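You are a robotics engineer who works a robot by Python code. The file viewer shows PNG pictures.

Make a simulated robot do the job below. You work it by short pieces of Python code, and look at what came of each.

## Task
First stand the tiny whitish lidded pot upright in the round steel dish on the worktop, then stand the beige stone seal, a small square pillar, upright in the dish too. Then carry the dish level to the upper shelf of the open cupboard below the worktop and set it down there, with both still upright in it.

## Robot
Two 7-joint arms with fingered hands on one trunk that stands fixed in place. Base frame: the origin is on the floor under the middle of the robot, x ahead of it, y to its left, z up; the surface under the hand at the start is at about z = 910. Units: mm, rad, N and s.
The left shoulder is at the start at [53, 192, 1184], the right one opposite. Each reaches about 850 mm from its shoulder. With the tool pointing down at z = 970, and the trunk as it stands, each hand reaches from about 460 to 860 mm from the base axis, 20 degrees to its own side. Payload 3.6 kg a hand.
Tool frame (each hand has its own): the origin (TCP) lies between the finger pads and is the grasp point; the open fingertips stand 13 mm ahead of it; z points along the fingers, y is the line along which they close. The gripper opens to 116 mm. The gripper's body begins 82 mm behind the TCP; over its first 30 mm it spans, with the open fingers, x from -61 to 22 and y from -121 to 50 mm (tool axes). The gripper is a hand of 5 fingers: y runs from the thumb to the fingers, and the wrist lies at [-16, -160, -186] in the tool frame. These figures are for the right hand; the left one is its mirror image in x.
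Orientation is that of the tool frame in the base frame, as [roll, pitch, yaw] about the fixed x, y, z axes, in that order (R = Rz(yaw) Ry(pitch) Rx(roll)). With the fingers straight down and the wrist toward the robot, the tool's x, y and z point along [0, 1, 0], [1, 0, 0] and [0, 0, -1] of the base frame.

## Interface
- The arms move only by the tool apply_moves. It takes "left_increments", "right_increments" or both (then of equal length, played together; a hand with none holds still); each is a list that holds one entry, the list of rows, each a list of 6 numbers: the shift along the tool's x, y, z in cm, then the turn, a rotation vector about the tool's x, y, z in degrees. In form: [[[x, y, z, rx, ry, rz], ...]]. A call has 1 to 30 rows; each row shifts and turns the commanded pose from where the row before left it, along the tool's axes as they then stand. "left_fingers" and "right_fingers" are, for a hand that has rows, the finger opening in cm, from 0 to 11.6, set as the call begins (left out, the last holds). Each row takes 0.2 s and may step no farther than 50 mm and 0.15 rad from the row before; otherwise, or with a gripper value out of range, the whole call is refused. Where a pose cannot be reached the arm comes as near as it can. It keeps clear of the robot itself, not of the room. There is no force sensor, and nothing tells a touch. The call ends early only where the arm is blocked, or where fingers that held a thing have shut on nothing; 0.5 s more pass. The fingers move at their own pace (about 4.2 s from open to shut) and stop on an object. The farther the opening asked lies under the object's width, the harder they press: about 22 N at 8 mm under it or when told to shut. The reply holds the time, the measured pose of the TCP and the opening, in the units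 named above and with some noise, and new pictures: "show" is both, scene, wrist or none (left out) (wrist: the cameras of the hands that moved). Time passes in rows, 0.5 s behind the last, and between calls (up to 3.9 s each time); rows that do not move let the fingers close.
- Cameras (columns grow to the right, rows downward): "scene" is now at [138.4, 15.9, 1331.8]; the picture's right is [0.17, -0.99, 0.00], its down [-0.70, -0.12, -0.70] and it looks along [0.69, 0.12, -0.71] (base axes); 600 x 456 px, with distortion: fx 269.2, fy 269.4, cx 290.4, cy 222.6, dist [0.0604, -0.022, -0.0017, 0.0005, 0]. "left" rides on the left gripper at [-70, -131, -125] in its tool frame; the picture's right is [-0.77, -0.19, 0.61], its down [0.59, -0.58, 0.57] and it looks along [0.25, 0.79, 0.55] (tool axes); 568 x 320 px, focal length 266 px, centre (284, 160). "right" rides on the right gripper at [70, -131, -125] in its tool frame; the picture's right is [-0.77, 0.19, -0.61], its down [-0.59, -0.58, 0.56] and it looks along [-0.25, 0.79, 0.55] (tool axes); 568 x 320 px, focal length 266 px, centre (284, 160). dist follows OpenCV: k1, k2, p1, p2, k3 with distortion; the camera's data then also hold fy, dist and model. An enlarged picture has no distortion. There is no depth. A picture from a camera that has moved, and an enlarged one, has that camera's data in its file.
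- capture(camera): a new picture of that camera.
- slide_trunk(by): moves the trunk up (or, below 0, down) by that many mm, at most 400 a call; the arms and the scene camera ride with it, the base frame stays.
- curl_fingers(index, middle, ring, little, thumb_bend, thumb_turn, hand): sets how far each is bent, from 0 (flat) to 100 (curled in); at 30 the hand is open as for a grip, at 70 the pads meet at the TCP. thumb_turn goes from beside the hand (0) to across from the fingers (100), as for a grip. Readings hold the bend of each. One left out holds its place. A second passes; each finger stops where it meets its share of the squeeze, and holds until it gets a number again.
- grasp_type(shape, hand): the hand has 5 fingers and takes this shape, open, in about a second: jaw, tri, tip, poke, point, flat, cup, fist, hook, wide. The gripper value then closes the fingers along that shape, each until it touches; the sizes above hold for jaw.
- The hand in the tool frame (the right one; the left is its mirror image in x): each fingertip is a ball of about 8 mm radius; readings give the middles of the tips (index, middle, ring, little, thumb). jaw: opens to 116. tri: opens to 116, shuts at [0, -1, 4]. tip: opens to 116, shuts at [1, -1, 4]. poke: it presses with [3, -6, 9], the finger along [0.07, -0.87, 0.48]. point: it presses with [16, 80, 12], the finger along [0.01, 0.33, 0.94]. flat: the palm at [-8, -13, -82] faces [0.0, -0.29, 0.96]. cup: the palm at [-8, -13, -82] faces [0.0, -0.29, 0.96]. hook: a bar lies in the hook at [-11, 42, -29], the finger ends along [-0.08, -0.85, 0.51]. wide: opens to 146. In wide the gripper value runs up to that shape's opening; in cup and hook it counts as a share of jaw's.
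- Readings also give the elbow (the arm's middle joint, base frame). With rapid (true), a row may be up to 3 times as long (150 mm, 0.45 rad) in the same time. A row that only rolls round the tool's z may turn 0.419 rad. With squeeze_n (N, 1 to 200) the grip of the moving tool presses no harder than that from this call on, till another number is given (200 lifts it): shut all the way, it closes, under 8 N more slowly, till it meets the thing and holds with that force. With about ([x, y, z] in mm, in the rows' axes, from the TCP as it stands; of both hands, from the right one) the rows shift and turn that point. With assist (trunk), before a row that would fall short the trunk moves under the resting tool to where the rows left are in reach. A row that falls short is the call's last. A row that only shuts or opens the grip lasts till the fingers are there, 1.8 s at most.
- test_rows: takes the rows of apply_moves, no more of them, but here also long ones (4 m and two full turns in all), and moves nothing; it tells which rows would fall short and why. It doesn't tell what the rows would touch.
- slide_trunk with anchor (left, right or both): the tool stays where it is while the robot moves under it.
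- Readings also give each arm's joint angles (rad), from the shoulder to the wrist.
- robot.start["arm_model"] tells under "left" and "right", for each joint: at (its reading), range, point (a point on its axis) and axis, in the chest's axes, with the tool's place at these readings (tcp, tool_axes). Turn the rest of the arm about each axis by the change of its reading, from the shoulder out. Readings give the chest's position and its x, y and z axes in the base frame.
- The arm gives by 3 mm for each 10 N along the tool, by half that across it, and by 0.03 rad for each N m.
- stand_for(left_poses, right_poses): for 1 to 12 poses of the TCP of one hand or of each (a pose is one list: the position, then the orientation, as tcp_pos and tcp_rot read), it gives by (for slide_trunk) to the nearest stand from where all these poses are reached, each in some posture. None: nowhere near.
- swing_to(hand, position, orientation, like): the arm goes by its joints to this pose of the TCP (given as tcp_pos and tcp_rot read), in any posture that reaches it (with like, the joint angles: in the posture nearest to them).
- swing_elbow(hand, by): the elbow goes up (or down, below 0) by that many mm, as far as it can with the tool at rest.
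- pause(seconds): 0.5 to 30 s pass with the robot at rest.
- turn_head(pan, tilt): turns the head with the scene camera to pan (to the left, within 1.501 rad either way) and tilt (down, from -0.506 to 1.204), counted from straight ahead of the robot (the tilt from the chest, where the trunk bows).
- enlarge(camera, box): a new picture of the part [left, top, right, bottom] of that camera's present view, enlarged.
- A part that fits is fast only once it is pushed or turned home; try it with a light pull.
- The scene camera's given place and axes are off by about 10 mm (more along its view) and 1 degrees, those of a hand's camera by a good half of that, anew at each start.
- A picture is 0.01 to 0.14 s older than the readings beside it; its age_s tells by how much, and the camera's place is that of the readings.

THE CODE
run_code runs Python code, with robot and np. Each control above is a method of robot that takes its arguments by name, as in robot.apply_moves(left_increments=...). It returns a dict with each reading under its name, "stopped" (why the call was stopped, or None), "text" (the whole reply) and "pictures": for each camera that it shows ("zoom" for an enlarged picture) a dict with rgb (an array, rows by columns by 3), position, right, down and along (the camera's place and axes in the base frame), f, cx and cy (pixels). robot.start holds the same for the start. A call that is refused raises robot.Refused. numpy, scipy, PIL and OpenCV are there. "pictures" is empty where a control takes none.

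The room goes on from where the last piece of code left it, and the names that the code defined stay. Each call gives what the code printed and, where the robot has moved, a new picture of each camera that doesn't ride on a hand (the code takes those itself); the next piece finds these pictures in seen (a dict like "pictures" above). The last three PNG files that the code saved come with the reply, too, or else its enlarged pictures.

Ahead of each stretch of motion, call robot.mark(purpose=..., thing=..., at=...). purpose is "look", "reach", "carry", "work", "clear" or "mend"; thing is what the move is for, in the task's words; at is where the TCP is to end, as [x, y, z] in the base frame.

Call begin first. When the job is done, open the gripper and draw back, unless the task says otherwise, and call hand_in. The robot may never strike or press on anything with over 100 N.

Request:
begin()

```text
The code runs in /workdir/runs/start0.
t: 0.0
left_tcp_pos: [428.7, 338.1, 1167.5]
left_tcp_rot: [-3.14, 0.002, 1.572]
left_grip_width: 116.1
left_shape: jaw
left_bend: [30.0, 30.0, 30.0, 30.0, 30.0, 98.0]
left_fingertips: [[-9.3, 66.5, 5.0], [10.8, 65.6, 4.7], [27.9, 65.5, -0.1], [43.7, 65.6, -20.0], [0.2, -67.1, 4.1]]
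left_joint angles: [0.241, 1.456, 0.62, 2.225, 1.407, -1.587, 0.634]
left_elbow: [101.1, 500.4, 1169.7]
right_tcp_pos: [580.3, -158.5, 1160.3]
right_tcp_rot: [-3.14, 0.001, 1.571]
right_grip_width: 116.0
right_shape: jaw
right_bend: [30.0, 30.0, 30.0, 30.0, 30.0, 98.0]
right_fingertips: [[9.2, 65.8, 5.1], [-9.9, 65.5, 5.5], [-27.5, 65.6, 0.4], [-43.4, 65.9, -20.2], [-0.4, -67.0, 4.4]]
right_joint angles: [1.145, 0.658, -0.14, 1.955, 0.618, -2.007, 0.62]
right_elbow: [340.8, -316.5, 1110.6]
trunk travel left (down, up): [-378.0, 384.0]
chest position: [28.2, 0.4, 1186.2]
chest axes: [[0.9956, 0.0, -0.094], [0.0, 1.0, -0.0002], [0.094, 0.0002, 0.9956]]
head pan, tilt: [0.171, 0.796]
at 0 s; pictures: scene
```

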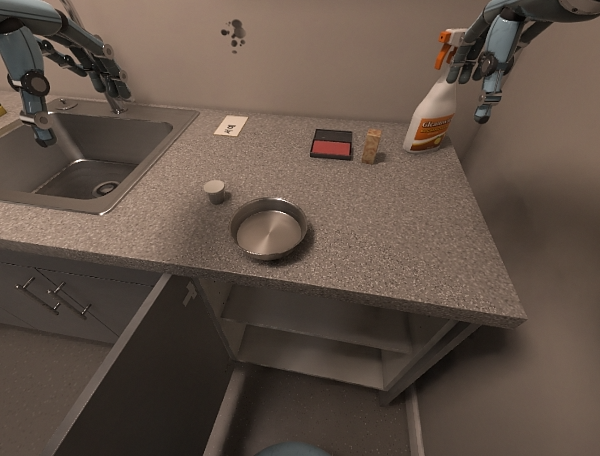

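```python
print(robot.start.keys())
print(robot.start['text'])
print(robot.start['arm_model'])
from PIL import Image
import cv2
def save(p,name,s=1):
    im=Image.fromarray(np.asarray(p['rgb']).astype('uint8'))
    if s!=1: im=im.resize((int(im.width*s),int(im.height*s)),Image.LANCZOS)
    im.save(name)
S0=robot.start['pictures']['scene']
print({k:v for k,v in S0.items() if k!='rgb'})
z1=robot.enlarge(camera='scene',box=[190,165,320,265])['pictures']['zoom']
z2=robot.enlarge(camera='scene',box=[300,105,400,180])['pictures']['zoom']
z3=robot.enlarge(camera='scene',box=[130,240,530,456])['pictures']['zoom']
for i,z in enumerate([z1,z2,z3]):
    print({k:v for k,v in z.items() if k!='rgb'},z['rgb'].shape)
    save(z,f'z{i+1}.png')
```

```text
dict_keys(['stopped', 'text', 't', 'left_tcp_pos', 'left_tcp_rot', 'left_grip_width', 'left_shape', 'left_bend', 'left_fingertips', 'left_joint angles', 'left_elbow', 'right_tcp_pos', 'right_tcp_rot', 'right_grip_width', 'right_shape', 'right_bend', 'right_fingertips', 'right_joint angles', 'right_elbow', 'trunk travel left (down, up)', 'chest position', 'chest axes', 'head pan, tilt', 'pictures', 'arm_model'])
t: 0.0
left_tcp_pos: [428.7, 338.1, 1167.5]
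left_tcp_rot: [-3.14, 0.002, 1.572]
left_grip_width: 116.1
left_shape: jaw
left_bend: [30.0, 30.0, 30.0, 30.0, 30.0, 98.0]
left_fingertips: [[-9.3, 66.5, 5.0], [10.8, 65.6, 4.7], [27.9, 65.5, -0.1], [43.7, 65.6, -20.0], [0.2, -67.1, 4.1]]
left_joint angles: [0.241, 1.456, 0.62, 2.225, 1.407, -1.587, 0.634]
left_elbow: [101.1, 500.4, 1169.7]
right_tcp_pos: [580.3, -158.5, 1160.3]
right_tcp_rot: [-3.14, 0.001, 1.571]
right_grip_width: 116.0
right_shape: jaw
right_bend: [30.0, 30.0, 30.0, 30.0, 30.0, 98.0]
right_fingertips: [[9.2, 65.8, 5.1], [-9.9, 65.5, 5.5], [-27.5, 65.6, 0.4], [-43.4, 65.9, -20.2], [-0.4, -67.0, 4.4]]
right_joint angles: [1.145, 0.658, -0.14, 1.955, 0.618, -2.007, 0.62]
right_elbow: [340.8, -316.5, 1110.6]
trunk travel left (down, up): [-378.0, 384.0]
chest position: [28.2, 0.4, 1186.2]
chest axes: [[0.9956, 0.0, -0.094], [0.0, 1.0, -0.0002], [0.094, 0.0002, 0.9956]]
head pan, tilt: [0.171, 0.796]
{'left': {'at': [0.24138, 1.45543, 0.61872, 2.22582, 1.40656, -1.58668, 0.6339], 'range': [[-1.15192, 2.96706], [-0.40143, 2.56563], [-2.56563, 2.56563], [0.03491, 2.51327], [-2.86234, 2.86234], [-2.00713, 2.00713], [-3.00197, 3.00197]], 'point': [[19.6, 124.4, 0.1], [24.4, 192.2, 0.7], [33.5, 284.9, -9.0], [73.9, 501.5, -9.9], [131.0, 470.0, 61.5], [222.6, 354.1, 190.0], [266.8, 354.1, 157.2]], 'axis': [[0.0001, -0.9553, -0.2957], [0.9709, -0.0707, 0.2287], [-0.0965, -0.9899, 0.1037], [0.7416, -0.141, -0.6559], [-0.4677, 0.5922, -0.6562], [-0.3532, -0.8057, -0.4754], [-0.8027, 0.0, 0.5964]], 'slides': [False, False, False, False, False, False, False], 'tcp': [399.5, 337.9, 19.5], 'tool_axes': [[0.0, 1.0, 0.0001], [0.9956, 0.0, 0.0939], [0.0939, 0.0001, -0.9956]]}, 'right': {'at': [1.14563, 0.65851, -0.14015, 1.95407, 0.61854, -2.00748, 0.61889], 'range': [[-1.15192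, 2.96706], [-0.40143, 2.56563], [-2.56563, 2.56563], [0.03491, 2.51327], [-2.86234, 2.86234], [-2.00713, 2.00713], [-3.00197, 3.00197]], 'point': [[19.6, -124.8, 0.1], [37.9, -189.3, 11.4], [117.8, -231.4, -13.4], [317.3, -318.3, -47.9], [354.6, -277.8, 31.6], [374.4, -174.9, 197.0], [418.5, -174.9, 164.2]], 'axis': [[-0.0001, -0.9554, 0.2954], [-0.4121, -0.2691, -0.8705], [0.8532, -0.4493, -0.265], [-0.2591, -0.8059, 0.5323], [0.1009, 0.5255, 0.8448], [0.3459, -0.8147, 0.4655], [0.8026, 0.0, -0.5965]], 'slides': [False, False, False, False, False, False, False], 'tcp': [551.3, -158.7, 26.5], 'tool_axes': [[0.0001, 1.0, 0.0001], [0.9956, -0.0002, 0.0937], [0.0937, 0.0001, -0.9956]]}}
{'position': array([ 138.4,   15.9, 1331.8]), 'right': array([ 1.706e-01, -9.853e-01,  1.000e-04]), 'down': array([-0.7044, -0.122 , -0.6993]), 'along': array([ 0.689 ,  0.1192, -0.7149]), 'f': 269.2, 'cx': 290.4, 'cy': 222.6, 'fy': 269.4, 'dist': array([ 0.0604, -0.022 , -0.0017,  0.0005,  0.    ]), 'model': 'radial', 'age_s': 0.03}
{'position': array([ 138.4,   15.9, 1331.8]), 'right': array([ 1.706e-01, -9.853e-01,  1.000e-04]), 'down': array([-0.7044, -0.122 , -0.6993]), 'along': array([ 0.689 ,  0.1192, -0.7149]), 'f': 1225.2, 'cx': 459.5, 'cy': 260.6, 'age_s': 0.03} (453, 600, 3)
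{'position': array([ 138.4,   15.9, 1331.8]), 'right': array([ 1.706e-01, -9.853e-01,  1.000e-04]), 'down': array([-0.7044, -0.122 , -0.6993]), 'along': array([ 0.689 ,  0.1192, -0.7149]), 'f': 1632.7, 'cx': -57.4, 'cy': 705.9, 'age_s': 0.03} (453, 600, 3)
{'position': array([ 138.4,   15.9, 1331.8]), 'right': array([ 1.706e-01, -9.853e-01,  1.000e-04]), 'down': array([-0.7044, -0.122 , -0.6993]), 'along': array([ 0.689 ,  0.1192, -0.7149]), 'f': 414.7, 'cx': 242.9, 'cy': 100.0, 'age_s': 0.03} (453, 600, 3)
at 0 s; pictures: z1.png, z2.png, z3.png
```

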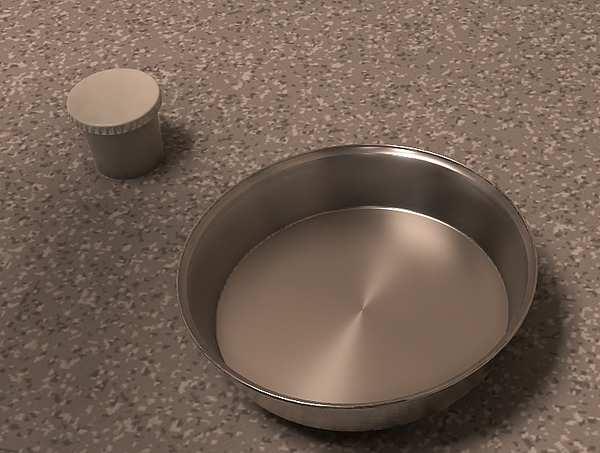

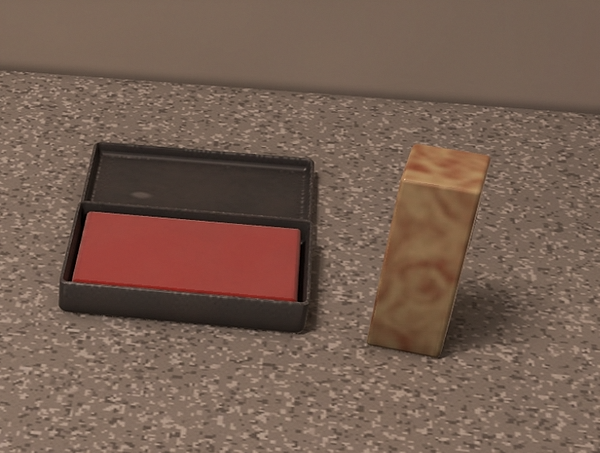

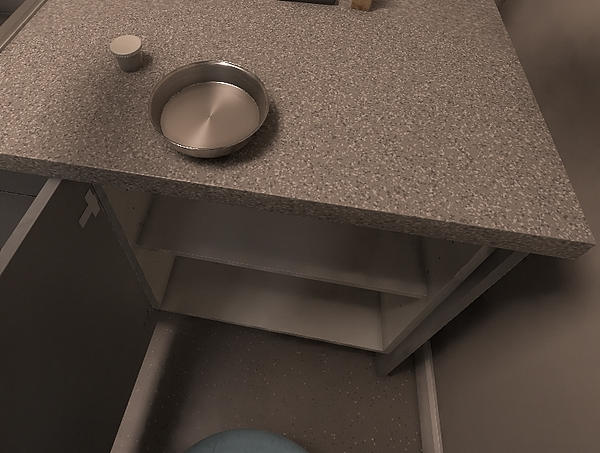

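```python
np.set_printoptions(precision=1,suppress=True,linewidth=160)
from scipy.spatial.transform import Rotation as Rot
def ray(p,u,v):
    if 'dist' in p:
        K=np.array([[p['f'],0,p['cx']],[0,p.get('fy',p['f']),p['cy']],[0,0,1]])
        x,y=cv2.undistortPoints(np.array([[[u,v]]],float),K,np.array(p['dist'],float))[0,0]
    else:
        x=(u-p['cx'])/p['f'];y=(v-p['cy'])/p['f']
    d=x*np.array(p['right'])+y*np.array(p['down'])+np.array(p['along'])
    return np.array(p['position'],float),d/np.linalg.norm(d)
def hit(p,u,v,z=910,ax=2):
    o,d=ray(p,u,v);return o+d*(z-o[ax])/d[ax]
def proj(p,P):
    P=np.atleast_2d(np.array(P,float))-p['position']
    C=np.stack([P@p['right'],P@p['down'],P@p['along']],1)
    if 'dist' in p:
        K=np.array([[p['f'],0,p['cx']],[0,p.get('fy',p['f']),p['cy']],[0,0,1]])
        return cv2.projectPoints(C,np.zeros(3),np.zeros(3),K,np.array(p['dist'],float))[0][:,0]
    return np.stack([C[:,0]/C[:,2]*p['f']+p['cx'],C[:,1]/C[:,2]*p['f']+p['cy']],1)
print('dish centre',hit(z1,362,310,912))
print('pot base front',hit(z1,128,178))
print('seal base',hit(z2,369,344),hit(z2,440,357))
print('counter edge',hit(S0,0,239),hit(S0,170,263),hit(S0,350,291),hit(S0,527,319))
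print('counter back',hit(S0,200,110),hit(S0,400,123))
L0=robot.capture(camera='left')['pictures']['left'];R0=robot.capture(camera='right')['pictures']['right']
save(L0,'l.png',1.5);save(R0,'r.png',1.5);save(S0,'s.png',2)
```

```text
dish centre [503.9 124.8 912. ]
pot base front [574.4 264.8 910. ]
seal base [808.7 -67.8 910. ] [803.4 -99.7 910. ]
counter edge [399.7 648.7 910. ] [400.5 292.5 910. ] [398.  -44.9 910. ] [ 398.  -318.7  910. ]
counter back [1047.8  504.2  910. ] [1065.  -195.1  910. ]
at 0 s; pictures: l.png, r.png, s.png
```

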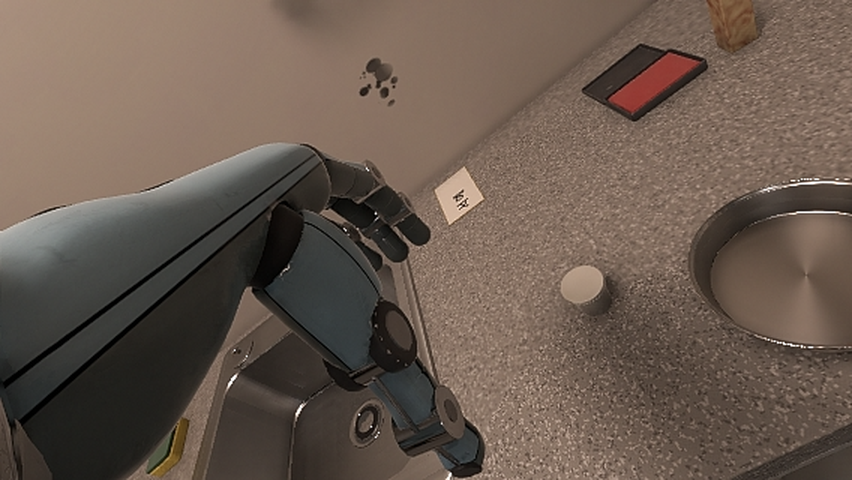

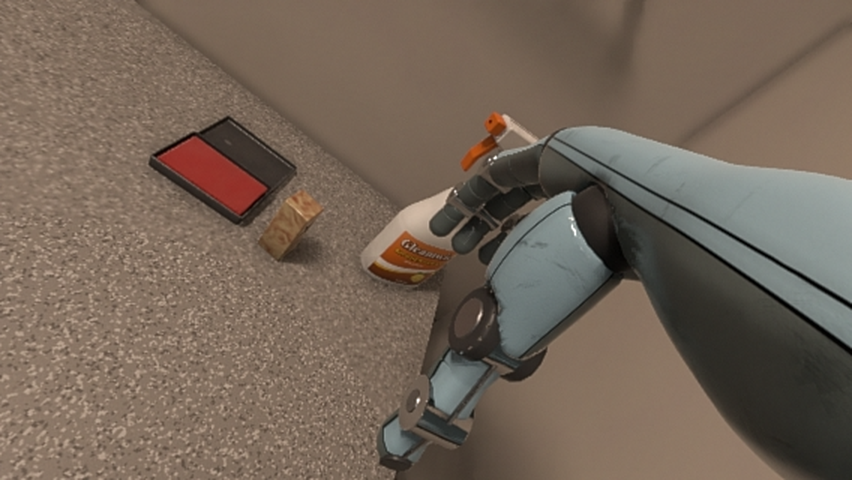

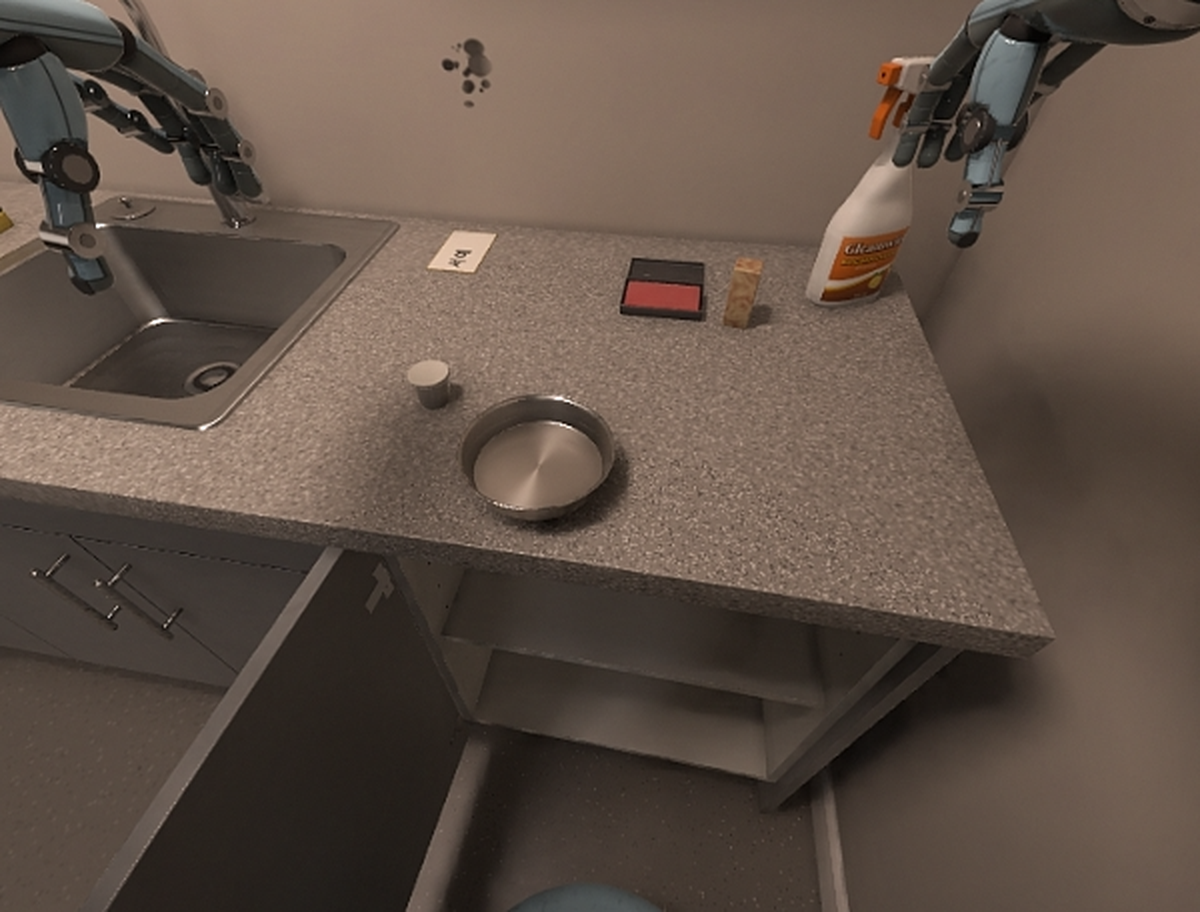

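```python
def zoom(cam,box,name=None):
    z=robot.enlarge(camera=cam,box=box)['pictures']['zoom']
    if name: save(z,name,1.5)
    return z
l1=zoom('left',[350,160,440,220],'a.png')
l2=zoom('left',[400,110,568,245],'b.png')
r1=zoom('right',[140,115,250,185],'c.png')
for z in (l1,l2,r1): print({k:v for k,v in z.items() if k!='rgb'},z['rgb'].shape)
```

```text
{'position': array([ 296.7,  269. , 1292.8]), 'right': array([-0.2, -0.8, -0.6]), 'down': array([-0.6,  0.6, -0.6]), 'along': array([ 0.8,  0.2, -0.6]), 'f': 1420.0, 'cx': -308.0, 'cy': 0.0, 'age_s': 0.038} (320, 568, 3)
{'position': array([ 296.7,  269. , 1292.8]), 'right': array([-0.2, -0.8, -0.6]), 'down': array([-0.6,  0.6, -0.6]), 'along': array([ 0.8,  0.2, -0.6]), 'f': 631.1, 'cx': -105.2, 'cy': 118.5, 'age_s': 0.038} (320, 568, 3)
{'position': array([ 447.6,  -88.3, 1286.5]), 'right': array([ 0.2, -0.8,  0.6]), 'down': array([-0.6, -0.6, -0.6]), 'along': array([ 0.8, -0.2, -0.6]), 'f': 1217.1, 'cx': 690.9, 'cy': 205.7, 'age_s': 0.029} (320, 568, 3)
at 0 s; pictures: a.png, b.png, c.png
```

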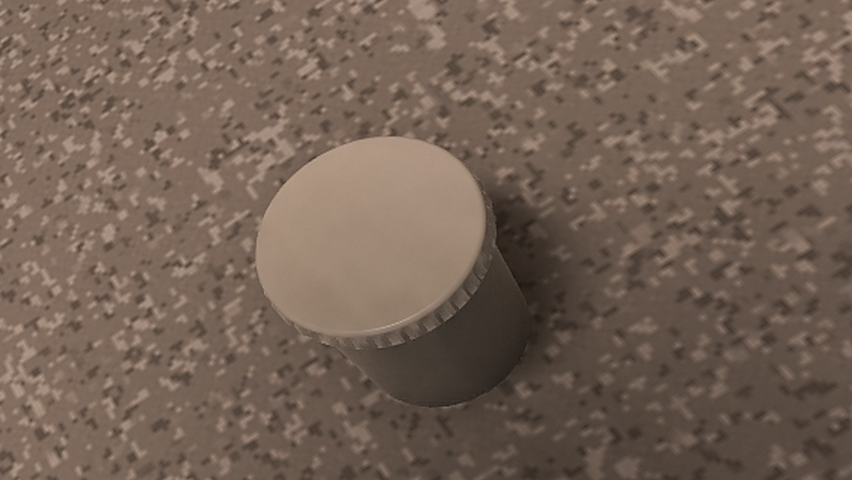

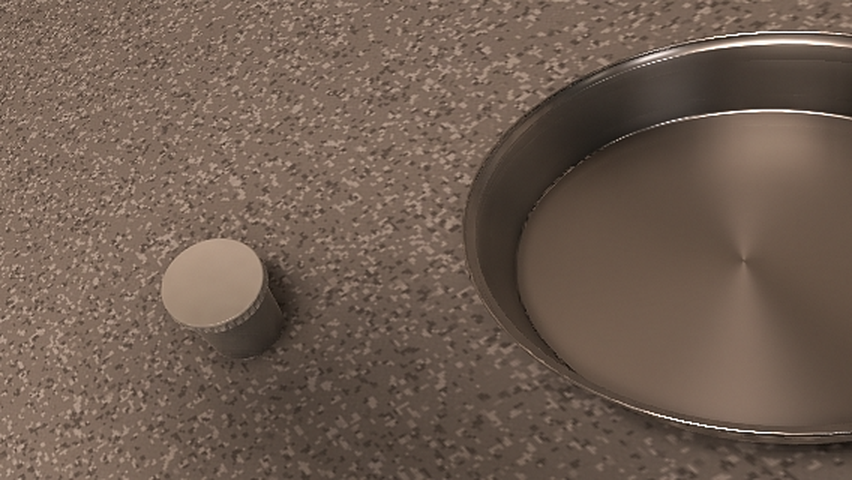

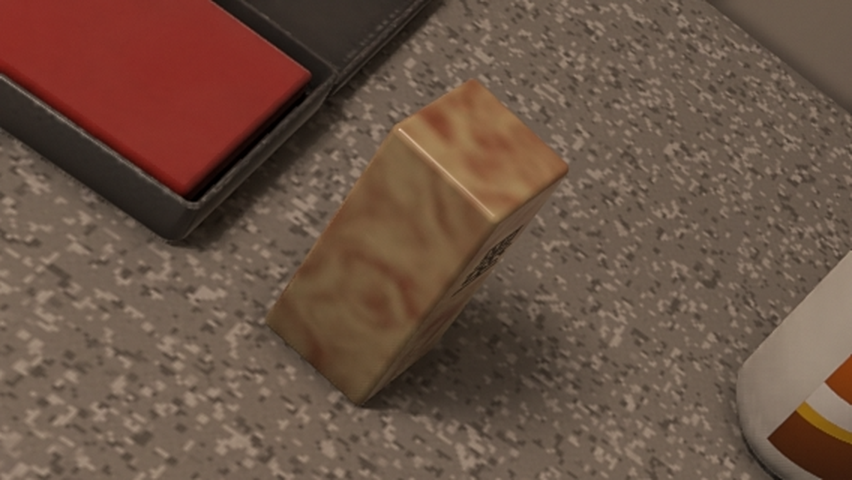

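```python
def tri(*rs):
    A=np.zeros((3,3));b=np.zeros(3)
    for o,d in rs:
        M=np.eye(3)-np.outer(d,d);A+=M;b+=M@o
    P=np.linalg.solve(A,b)
    return P,[round(float(np.linalg.norm(np.cross(P-o,d))),1) for o,d in rs]
k=1.5
print('dish centre',hit(l2,744/k,260/k,912),hit(z1,362,310,912),tri(ray(l2,744/k,260/k),ray(z1,362,310)))
print('pot top',tri(ray(l1,371/k,235/k),ray(z1,113.5,96.5)))
print('seal base',hit(r1,266/k,323/k),hit(r1,358/k,406/k))
print(tri(ray(r1,266/k,323/k),ray(z2,369,344)),tri(ray(r1,358/k,406/k),ray(z2,440,357)))
for a,b in [((397,127),(402,181)),((495,221),(480,192)),((570,169),(490,155)),((474,79),(415,144))]:
    print(tri(ray(r1,a[0]/k,a[1]/k),ray(z2,*b)),[hit(r1,a[0]/k,a[1]/k,h) for h in (990,995,1000)],hit(z2,*b,995))
from scipy.optimize import least_squares
def circ(p,pts,z,k=1):
    P=np.array([hit(p,u/k,v/k,z)[:2] for u,v in pts])
    r=least_squares(lambda q:np.linalg.norm(P-q[:2],axis=1)-q[2],[*P.mean(0),30])
    return r.x,round(float(np.std(r.fun)),2)
rimS=[(177,280),(195,225),(250,176),(300,154),(365,144),(430,152),(490,183),(525,222),(538,268),(525,320),(480,368),(420,396),(345,407),(280,398),(220,369),(188,325)]
floorS=[(216,320),(230,275),(270,235),(320,213),(370,207),(420,214),(470,239),(500,275),(509,310)]
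rimL=[(463,225),(480,170),(530,112),(600,69),(700,39),(790,30),(850,34),(470,280),(510,338),(580,388),(660,419),(760,435),(840,433)]
floorL=[(516,265),(530,212),(570,171),(630,134),(700,115),(770,110),(840,116),(525,315),(560,358)]
print('floor',circ(z1,floorS,912),circ(l2,floorL,912,k))
for h in (935,940,945,950,955): print(h,circ(z1,rimS,h),circ(l2,rimL,h,k))
potS=[(67,102),(78,82),(100,71),(122,68),(148,75),(160,92),(150,112),(125,123),(100,126),(76,118)]
potL=[(256,255),(275,195),(320,154),(385,136),(440,148),(478,185),(486,225),(465,280),(420,318),(350,336),(295,322),(265,290)]
for h in (940,945,950,955): print(h,circ(z1,potS,h),circ(l1,potL,h,k))
print('potbase',circ(z1,[(99,170),(110,177),(126,179),(145,174),(158,165),(163,153)],910),circ(l1,[(385,393),(410,404),(440,407),(475,397),(505,377),(523,352),(528,325)],910,k))
```

```text
dish centre [478.7 129.8 912. ] [503.9 124.8 912. ] (array([484.9, 126. , 919.9]), [10.3, 10.3])
pot top (array([570.3, 268.7, 953.9]), [11.4, 11.4])
seal base [775.4 -55.6 910. ] [769.7 -85.7 910. ]
(array([736.2, -59.1, 955.3]), [0.4, 0.4]) (array([728.9, -86.4, 957.4]), [0.3, 0.3])
(array([ 733.9,  -58.5, 1028.2]), [1.2, 1.2]) [array([775. , -55.3, 990. ]), array([769.5, -55.9, 995. ]), array([ 764. ,  -56.4, 1000. ])] [800.6 -65.8 995. ]
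(array([ 722.8,  -85.2, 1032.5]), [0.4, 0.4]) [array([768.6, -85.1, 990. ]), array([763.2, -85.1, 995. ]), array([ 757.7,  -85.2, 1000. ])] [796.6 -97.6 995. ]
(array([ 746.2,  -90.1, 1035.4]), [1.1, 1.1]) [array([799.1, -91.4, 990. ]), array([793.2, -91.4, 995. ]), array([ 787.3,  -91.3, 1000. ])] [ 830.3 -103.6  995. ]
(array([ 755.1,  -63.4, 1032.6]), [1.6, 1.6]) [array([805.1, -60.8, 990. ]), array([799. , -61.2, 995. ]), array([ 793. ,  -61.7, 1000. ])] [835.  -72.1 995. ]
floor (array([506. , 124.9,  67.2]), 0.24) (array([479. , 130.1,  63.8]), 0.38)
935 (array([511.9, 126.9,  81.6]), 0.64) (array([481.7, 127.2,  77. ]), 0.37)
940 (array([507.2, 125.5,  80.6]), 0.63) (array([479.2, 129.2,  76. ]), 0.36)
945 (array([502.4, 124.1,  79.6]), 0.62) (array([476.6, 131.2,  74.9]), 0.36)
950 (array([497.7, 122.7,  78.5]), 0.62) (array([474. , 133.1,  73.8]), 0.35)
955 (array([493. , 121.3,  77.5]), 0.61) (array([471.4, 135.1,  72.7]), 0.35)
940 (array([602.2, 276.9,  23.9]), 0.44) (array([568.9, 274.4,  22.3]), 0.17)
945 (array([596.3, 273.5,  23.6]), 0.43) (array([565. , 274.3,  22. ]), 0.17)
950 (array([590.4, 270.2,  23.2]), 0.43) (array([561.2, 274.2,  21.7]), 0.17)
955 (array([584.4, 266.9,  22.9]), 0.42) (array([557.3, 274.1,  21.4]), 0.16)
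potbase (array([590.4, 270. ,  17.4]), 0.08) (array([562.6, 274.6,  16.7]), 0.09)
at 0 s; pictures: none, as the robot has not moved
```

```python
def Rm(rpy): return Rot.from_euler('xyz',rpy).as_matrix()
def tips(st,h):
    return np.array(st[h+'_tcp_pos'])+np.array(st[h+'_fingertips'])@Rm(st[h+'_tcp_rot']).T
def over(p,P,name,s=1.5,rad=8):
    im=cv2.resize(np.asarray(p['rgb']).astype('uint8'),None,fx=s,fy=s,interpolation=cv2.INTER_CUBIC)
    im=(255*(im/255.)**0.7).astype('uint8')
    for q,X in zip(proj(p,P),np.atleast_2d(P)):
        d=(X-p['position'])@p['along']
        c=(int((q[0]+.5)*s),int((q[1]+.5)*s))
        cv2.circle(im,c,int(rad*p['f']/d*s),(0,255,0),1);cv2.circle(im,c,1,(255,0,0),-1)
    if name: Image.fromarray(im).save(name)
    return im
st=robot.start
fa=zoom('scene',[10,60,140,158]);fb=zoom('scene',[420,50,520,130])
a=over(fa,tips(st,'left'),None,1.2);b=over(fb,tips(st,'right'),None,1.2)
Image.fromarray(np.hstack([a,b])).save('a.png')
over(L0,tips(st,'left'),'b.png',2);over(R0,tips(st,'right'),'c.png',2)
```

```text
at 0 s; pictures: a.png, b.png, c.png
```

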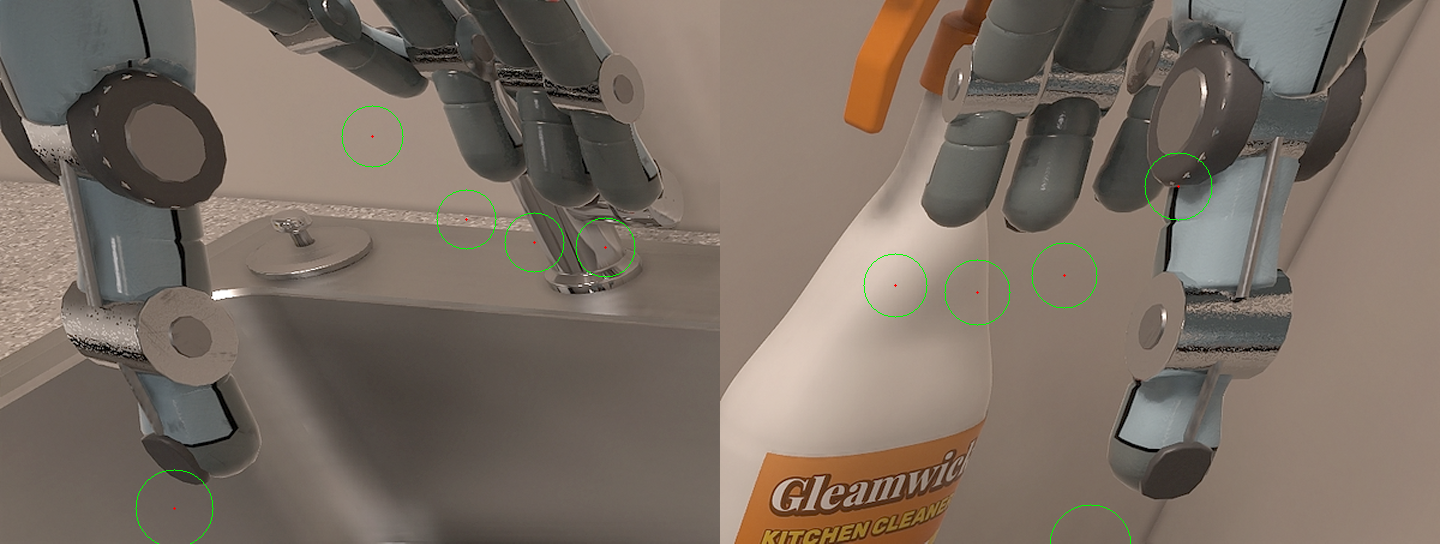

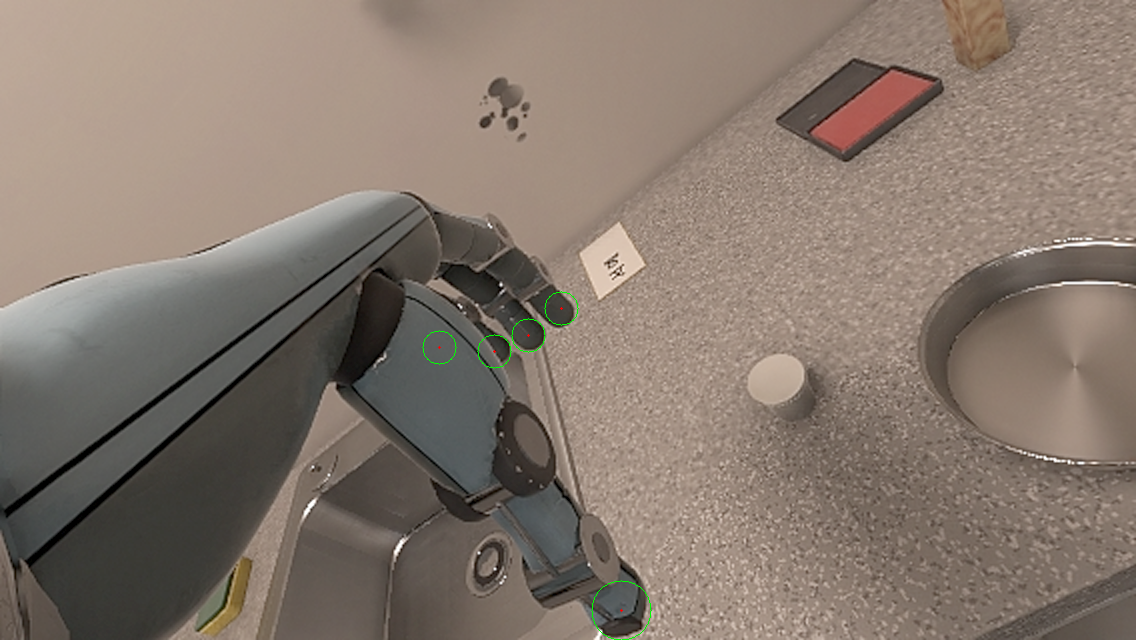

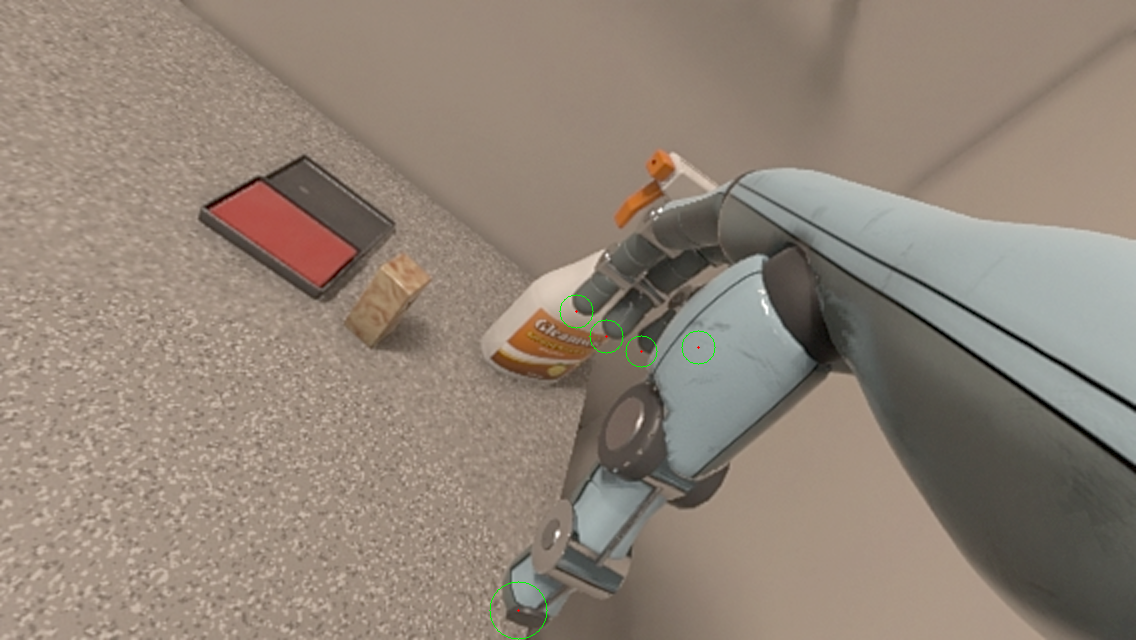

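```python
def rect(p,x0,x1,y0,y1,res=0.5,z=910):
    xs=np.arange(x1,x0,-res);ys=np.arange(y1,y0,-res)
    X,Y=np.meshgrid(xs,ys,indexing='ij')
    P=np.stack([X.ravel(),Y.ravel(),np.full(X.size,z)],1)
    q=proj(p,P).astype('float32').reshape(*X.shape,2)
    im=cv2.remap(np.asarray(p['rgb']).astype('uint8'),q[...,0],q[...,1],cv2.INTER_CUBIC)
    return im,q
def boxfor(p,x0,x1,y0,y1,z=910):
    q=proj(p,[[x,y,z] for x in (x0,x1) for y in (y0,y1)])
    H,W=p['rgb'].shape[:2]
    b=[max(0,int(q[:,0].min())),max(0,int(q[:,1].min())),min(W,int(q[:,0].max())+1),min(H,int(q[:,1].max())+1)]
    return b if b[2]-b[0]>20 and b[3]-b[1]>15 else None
sift=cv2.SIFT_create(contrastThreshold=0.02)
def match(pa,pb,reg,z=910,maxd=60):
    ia,qa=rect(pa,*reg,z=z);ib,qb=rect(pb,*reg,z=z)
    g=lambda i:cv2.GaussianBlur(cv2.cvtColor(i,cv2.COLOR_RGB2GRAY),(0,0),0.8)
    ka,da=sift.detectAndCompute(g(ia),None);kb,db=sift.detectAndCompute(g(ib),None)
    if da is None or db is None or len(ka)<5 or len(kb)<5: return None
    m=[a for a,b in cv2.BFMatcher().knnMatch(da,db,k=2) if a.distance<0.75*b.distance]
    if len(m)<12: return None
    A=np.float32([ka[x.queryIdx].pt for x in m]);B=np.float32([kb[x.trainIdx].pt for x in m])
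    ok=np.linalg.norm(A-B,axis=1)<maxd*2;A=A[ok];B=B[ok]
    if len(A)<12: return None
    Hm,inl=cv2.findHomography(A,B,cv2.RANSAC,1.5);inl=inl.ravel()>0
    if inl.sum()<12: return None
    A=A[inl];B=B[inl]
    from scipy.ndimage import map_coordinates as mc
    f=lambda q,A:np.stack([mc(q[...,i],[A[:,1],A[:,0]],order=1) for i in (0,1)],1)
    return f(qa,A),f(qb,B)
full={'scene':S0,'left':L0,'right':R0}
M=[]
for cx,cy in [(480,330),(620,330),(760,330),(680,180),(850,180),(680,30),(560,-60),(660,-100),(560,-200),(720,-220),(940,100),(470,-150)]:
    reg=(cx-70,cx+70,cy-70,cy+70);Z={}
    for c,p in full.items():
        b=boxfor(p,*reg)
        if b:
            try: Z[c]=zoom(c,b)
            except Exception as e: print(e)
    cs=list(Z)
    for i in range(len(cs)):
        for j in range(i+1,len(cs)):
            r=match(Z[cs[i]],Z[cs[j]],(cx-90,cx+90,cy-90,cy+90))
            if r is not None:
                M.append((cs[i],Z[cs[i]],r[0],cs[j],Z[cs[j]],r[1]));print(cx,cy,cs[i],cs[j],len(r[0]))
fl=zoom('left',[225,130,315,190]);fr=zoom('right',[260,130,350,190])
Image.fromarray(np.vstack([over(fl,tips(st,'left'),None),over(fr,tips(st,'right'),None)])).save('a.png')
```

```text
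480 330 scene left 1292
620 330 scene left 1245
760 330 scene left 1488
680 180 scene left 1436
680 180 scene right 162
680 180 left right 460
850 180 scene left 1207
850 180 scene right 1266
850 180 left right 1586
680 30 scene left 1166
680 30 scene right 1198
680 30 left right 1605
560 -60 scene left 84
560 -60 scene right 756
560 -60 left right 196
660 -100 scene left 421
660 -100 scene right 1330
660 -100 left right 624
560 -200 scene right 370
720 -220 scene right 1270
940 100 scene left 185
940 100 scene right 868
940 100 left right 1056
at 0 s; pictures: a.png
```

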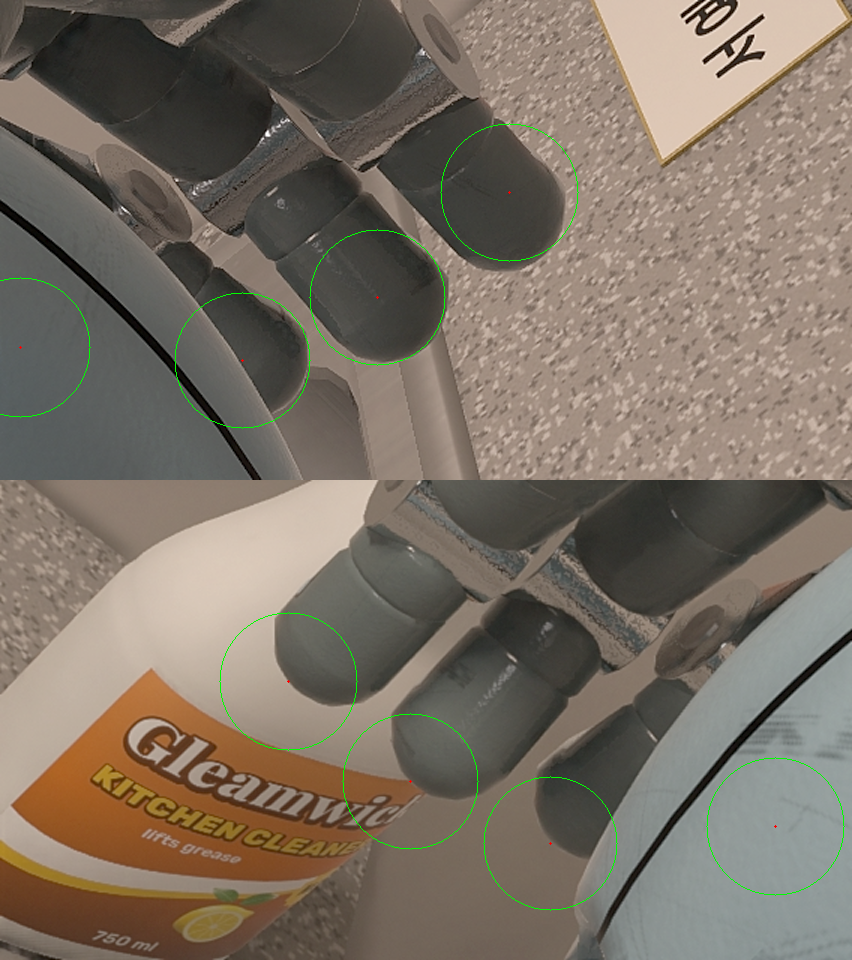

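```python
CAL={'scene':np.zeros(6),'left':np.zeros(6),'right':np.zeros(6)}
def cor(p,c,cal=None):
    e=(cal or CAL)[c];q=dict(p)
    A=np.stack([p['right'],p['down'],p['along']],1)
    q['position']=np.array(p['position'])+A@e[:3]
    A=A@Rot.from_rotvec(e[3:]).as_matrix()
    q['right'],q['down'],q['along']=A.T
    return q
def hits(p,uv,z):
    d=((uv[:,0]-p['cx'])/p['f'])[:,None]*p['right']+((uv[:,1]-p['cy'])/p['f'])[:,None]*p['down']+p['along']
    return p['position']+d*((z-p['position'][2])/d[:,2])[:,None]
nomR=np.array([[9.2,66,5],[-10.2,65.7,4.6],[-27.8,66,0],[-43.6,65.8,-20],[0,-67,4]])
nomL=nomR*[-1,1,1]
TL=np.array(st['left_tcp_pos'])+nomL@Rm(st['left_tcp_rot']).T
TR=np.array(st['right_tcp_pos'])+nomR@Rm(st['right_tcp_rot']).T
FO=[('left',fl,TL[:3],np.array([(503,207),(384,299),(247,352)])/1.5),
    ('right',fr,TR[:3],np.array([(337,162),(454,256),(597,315)])/1.5),
    ('scene',fa,TL[:4],np.array([(633,181),(562,179),(494,153),(400,70)])/1.2),
    ('scene',fb,TR[:3],np.array([(233,196),(319,201),(406,181)])/1.2)]
def res(x):
    cal={'scene':x[:6],'left':x[6:12],'right':x[12:18]};z=x[18];r=[]
    for ca,pa,ua,cb,pb,ub in M:
        s=max(1,len(ua)//30)
        r.append(((hits(cor(pa,ca,cal),ua[::s],z)-hits(cor(pb,cb,cal),ub[::s],z))[:,:2]/1.5).ravel())
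    for c,p,T,uv in FO:
        q=cor(p,c,cal);d=(T-q['position'])@q['along']
        r.append(((proj(q,T)-uv)*d[:,None]/q['f']/1.5).ravel())
    r.append(x[:6]/[10,10,15,.017,.017,.017]);r.append(x[6:12]/[5,5,7,.01,.01,.01]);r.append(x[12:18]/[5,5,7,.01,.01,.01]);r.append([(z-910)/6])
    return np.concatenate(r)
x0=np.zeros(19);x0[18]=910
sol=least_squares(res,x0,x_scale=np.r_[[1,1,1,.002,.002,.002]*3,1])
x=sol.x;CAL={'scene':x[:6],'left':x[6:12],'right':x[12:18]};ZT=x[18]
for c in CAL: print(c,CAL[c][:3],np.degrees(CAL[c][3:]))
print(ZT,np.std(sol.fun[:-45])*1.5,sol.fun[-45:])
print(np.sqrt(np.diag(np.linalg.inv(sol.jac.T@sol.jac))))
Z1,Z2,Z3=[cor(z,'scene') for z in (z1,z2,z3)];L1,L2=cor(l1,'left'),cor(l2,'left');R1=cor(r1,'right');SS=cor(S0,'scene')
print('dish centre',tri(ray(L2,744/k,260/k),ray(Z1,362,310)))
print('pot top',tri(ray(L1,371/k,235/k),ray(Z1,113.5,96.5)))
print('seal base',hit(R1,266/k,323/k,ZT),hit(R1,358/k,406/k,ZT),hit(Z2,369,344,ZT),hit(Z2,440,357,ZT))
for a,b in [((397,127),(402,181)),((495,221),(480,192)),((570,169),(490,155)),((474,79),(415,144))]:
    print(tri(ray(R1,a[0]/k,a[1]/k),ray(Z2,*b)))
print('floor',circ(Z1,floorS,ZT+2),circ(L2,floorL,ZT+2,k))
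for h in (30,35,40,45): print(h,circ(Z1,rimS,ZT+h),circ(L2,rimL,ZT+h,k))
for h in (35,40,45): print(h,circ(Z1,potS,ZT+h),circ(L1,potL,ZT+h,k))
print('potbase',circ(Z1,[(99,170),(110,177),(126,179),(145,174),(158,165),(163,153)],ZT),circ(L1,[(385,393),(410,404),(440,407),(475,397),(505,377),(523,352),(528,325)],ZT,k))
print('counter edge',hit(SS,0,239,ZT),hit(SS,170,263,ZT),hit(SS,350,291,ZT),hit(SS,527,319,ZT))
```

```text
scene [-5.5 10.   2.5] [-0.9 -0.6  0.1]
left [-0.3 -0.1 -9.8] [ 0.2  0.2 -0.2]
right [-3.2  5.1 -3.9] [ 0.  -0.4 -0.2]
910.7516783031673 0.08308715124651549 [ 0.3 -0.2 -0.1 -0.   0.2  0.7 -0.6 -0.3  0.  -0.  -0.6  0.3 -0.3  0.3  0.2 -0.3  0.2  0.3 -0.2 -0.1  0.1 -0.2  0.3 -0.5  0.5 -0.  -0.6  1.   0.2 -0.9 -0.6
  0.1 -0.1 -0.  -1.4  0.4  0.3 -0.4 -0.6  1.  -0.6  0.1 -0.6 -0.4  0.1]
[2.3 0.8 0.8 0.  0.  0.  1.2 0.9 1.5 0.  0.  0.  1.3 0.8 1.8 0.  0.  0.  1.9]
dish centre (array([469.4, 126.8, 922.8]), [0.2, 0.2])
pot top (array([558.3, 269.1, 950.4]), [0.4, 0.4])
seal base [762.9 -53.3 910.8] [757.4 -83.2 910.8] [763.7 -53.6 910.8] [758.8 -83.9 910.8]
(array([764.9, -52.9, 987.8]), [0.1, 0.1])
(array([755.5, -82.6, 990.8]), [0.1, 0.1])
(array([785.5, -88.3, 991.1]), [0.4, 0.4])
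(array([791.9, -58.3, 990.2]), [0.1, 0.1])
floor (array([478.5, 129.7,  65. ]), 0.29) (array([474.6, 123.2,  65. ]), 0.4)
30 (array([479.9, 129.9,  77. ]), 0.46) (array([474.9, 122.1,  77.5]), 0.41)
35 (array([475.4, 128.5,  76. ]), 0.45) (array([472.3, 124.2,  76.4]), 0.4)
40 (array([470.8, 127. ,  75. ]), 0.45) (array([469.7, 126.2,  75.3]), 0.4)
45 (array([466.3, 125.6,  74. ]), 0.44) (array([467.1, 128.2,  74.2]), 0.39)
35 (array([564.3, 272.2,  22.4]), 0.43) (array([562.3, 269.8,  22.4]), 0.17)
40 (array([558.5, 268.9,  22.1]), 0.43) (array([558.4, 269.7,  22.1]), 0.17)
45 (array([552.8, 265.5,  21.8]), 0.42) (array([554.5, 269.7,  21.8]), 0.17)
potbase (array([559.9, 269.9,  16.8]), 0.07) (array([559.4, 269.9,  16.9]), 0.09)
counter edge [376.9 641.3 910.8] [378.4 292.6 910.8] [376.7 -34.8 910.8] [ 377.3 -298.4  910.8]
at 0 s; pictures: none, as the robot has not moved
```

```python
for h in (6,9,12,15): print(h,circ(Z1,floorS,ZT+h),circ(L2,floorL,ZT+h,k))
def bright(p,name,s=1.6,g=0.55):
    im=cv2.resize(np.asarray(p['rgb']).astype('uint8'),None,fx=s,fy=s,interpolation=cv2.INTER_CUBIC)
    im=(255*(im/255.)**g).astype('uint8')
    if name: Image.fromarray(im).save(name)
    return im
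c1=zoom('scene',[140,255,300,376]);c2=zoom('scene',[360,285,540,421]);c3=zoom('scene',[0,240,286,456])
bright(c1,'a.png');bright(c2,'b.png');bright(c3,'c.png');
```

```text
6 (array([475.2, 128.7,  64.3]), 0.29) (array([472.6, 124.6,  64.3]), 0.39)
9 (array([472.6, 127.9,  63.9]), 0.29) (array([471.2, 125.8,  63.8]), 0.39)
12 (array([470.1, 127.1,  63.4]), 0.28) (array([469.7, 126.9,  63.3]), 0.39)
15 (array([467.6, 126.3,  62.9]), 0.28) (array([468.3, 128. ,  62.8]), 0.38)
at 0 s; pictures: a.png, b.png, c.png
```

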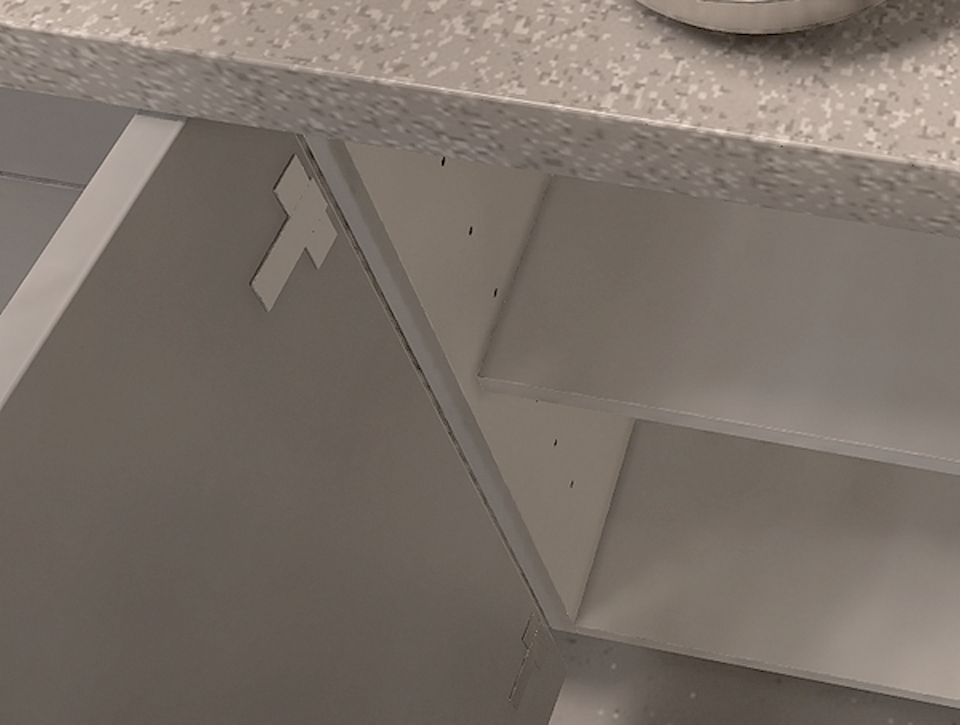

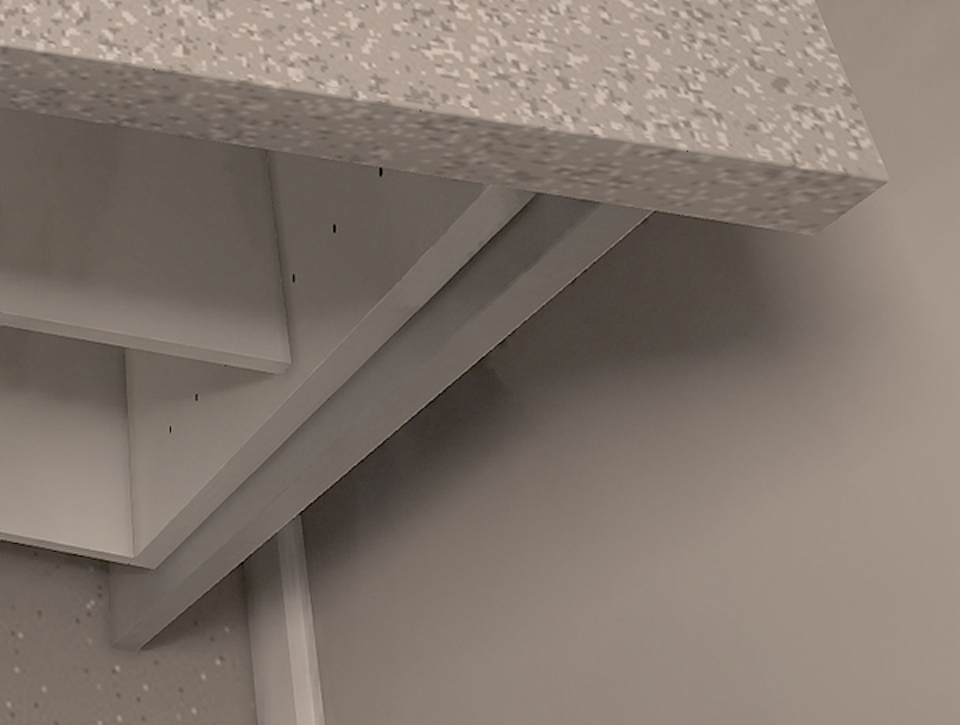

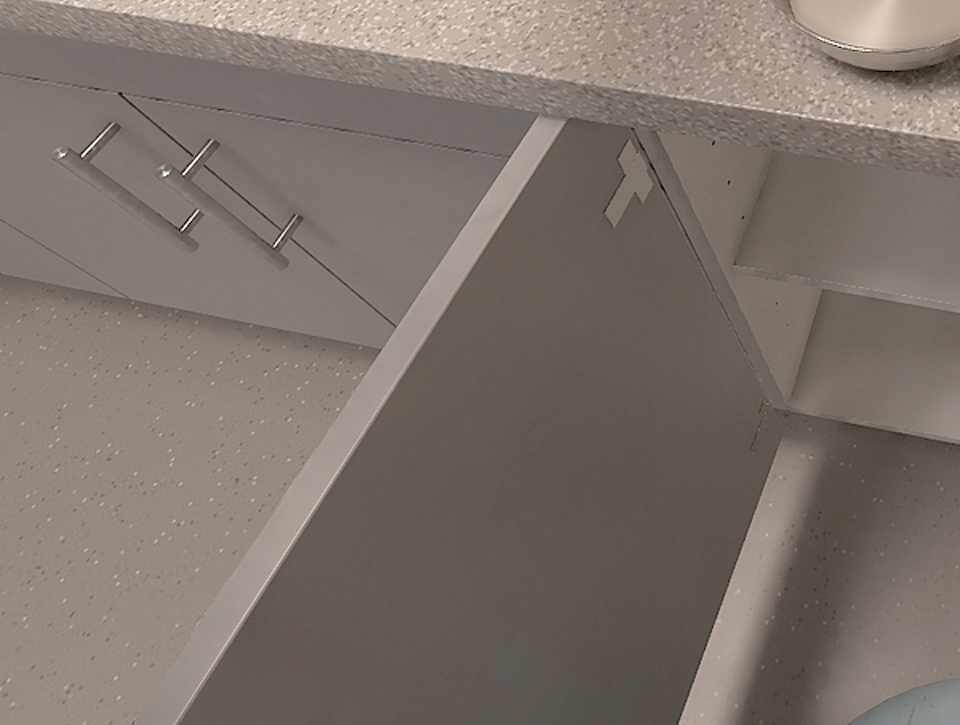

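```python
C1,C2,C3=[cor(z,'scene') for z in (c1,c2,c3)];k=1.6
print('counter top/bottom',hit(C2,887/k,181/k,ZT),hit(C2,820/k,234/k,377.5,0),hit(C1,300/k,133/k,377.5,0))
print('leg foot',hit(C2,140/k,650/k,0),hit(C2,110/k,646/k,0))
print('skirting',hit(C2,257/k,720/k,0),hit(C2,245/k,570/k,0))
for xf in (400,410,420,430,440):
    a=hit(C1,576/k,626/k,xf,0);b=hit(C2,134/k,556/k,xf,0)
    a2=hit(C1,345/k,142/k,xf,0);b2=hit(C2,485/k,185/k,xf,0)
    print(xf,'floorL',a,a2,'floorR',b,b2,hit(C2,152/k,569/k,xf,0))
    print('    shelf',hit(C1,478/k,376/k,a[1],1),hit(C2,291/k,363/k,b[1],1),'holes',[hit(C2,u/k,v/k,b[1],1)[[0,2]] for u,v in [(381,172),(334,229),(294,278),(197,397),(170,429)]])
for z in (860,868): print('door',hit(C3,567/k,120/k,z),hit(C3,175/k,724/k,z),hit(C3,538/k,117/k,z))
print('door bottom',hit(C3,680/k,724/k,120),hit(C3,780/k,440/k,120))
```

```text
counter top/bottom [ 376.8 -299.   910.8] [ 377.5 -301.6  872.7] [377.5 263.1 872.6]
leg foot [ 420.4 -304.     0. ] [ 419.  -281.7    0. ]
skirting [ 390.7 -386.4    0. ] [ 488.9 -387.7    0. ]
400 floorL [400.  267.4 312. ] [400.  269.1 829.9] floorR [ 400.  -225.9  314.7] [ 400.  -225.7  828.8] [ 400.  -241.1  295.2]
    shelf [410.6 267.4 620.3] [ 410.6 -225.9  618.7] holes [array([442.5, 747.6]), array([442.7, 690.8]), array([442.7, 635.8]), array([442.7, 468.9]), array([443.2, 411.3])]
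410 floorL [410.  276.6 274.2] [410.  278.4 811.5] floorR [ 410.  -235.1  277.1] [ 410.  -234.9  810.3] [ 410.  -250.8  256.8]
    shelf [421.  276.6 594.1] [ 421.  -235.1  592.4] holes [array([454.1, 726.1]), array([454.3, 667.2]), array([454.3, 610.2]), array([454.3, 437. ]), array([454.8, 377.3])]
420 floorL [420.  285.8 236.5] [420.  287.6 793.1] floorR [ 420.  -244.3  239.5] [ 420.  -244.1  791.9] [ 420.  -260.6  218.4]
    shelf [431.4 285.8 567.9] [ 431.4 -244.3  566.1] holes [array([465.7, 704.6]), array([465.9, 643.6]), array([465.9, 584.5]), array([465.9, 405.1]), array([466.5, 343.3])]
430 floorL [430.  295.  198.7] [430.  296.9 774.7] floorR [ 430.  -253.5  201.8] [ 430.  -253.3  773.4] [ 430.  -270.4  180. ]
    shelf [441.8 295.  541.6] [ 441.7 -253.5  539.8] holes [array([477.3, 683.1]), array([477.5, 620. ]), array([477.5, 558.9]), array([477.5, 373.2]), array([478.1, 309.2])]
440 floorL [440.  304.3 161. ] [440.  306.2 756.3] floorR [ 440.  -262.7  164.2] [ 440.  -262.4  755. ] [ 440.  -280.1  141.7]
    shelf [452.2 304.3 515.4] [ 452.1 -262.7  513.5] holes [array([488.9, 661.6]), array([489.1, 596.4]), array([489.1, 533.2]), array([489.1, 341.3]), array([489.7, 275.2])]
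door [382.2 309.3 860. ] [104.7 330.3 860. ] [381.2 327.  860. ]
door [377.9 304.3 868. ] [105.2 324.9 868. ] [376.9 321.7 868. ]
door bottom [149.4 329.3 120. ] [413.7 313.  120. ]
at 0 s; pictures: none, as the robot has not moved
```

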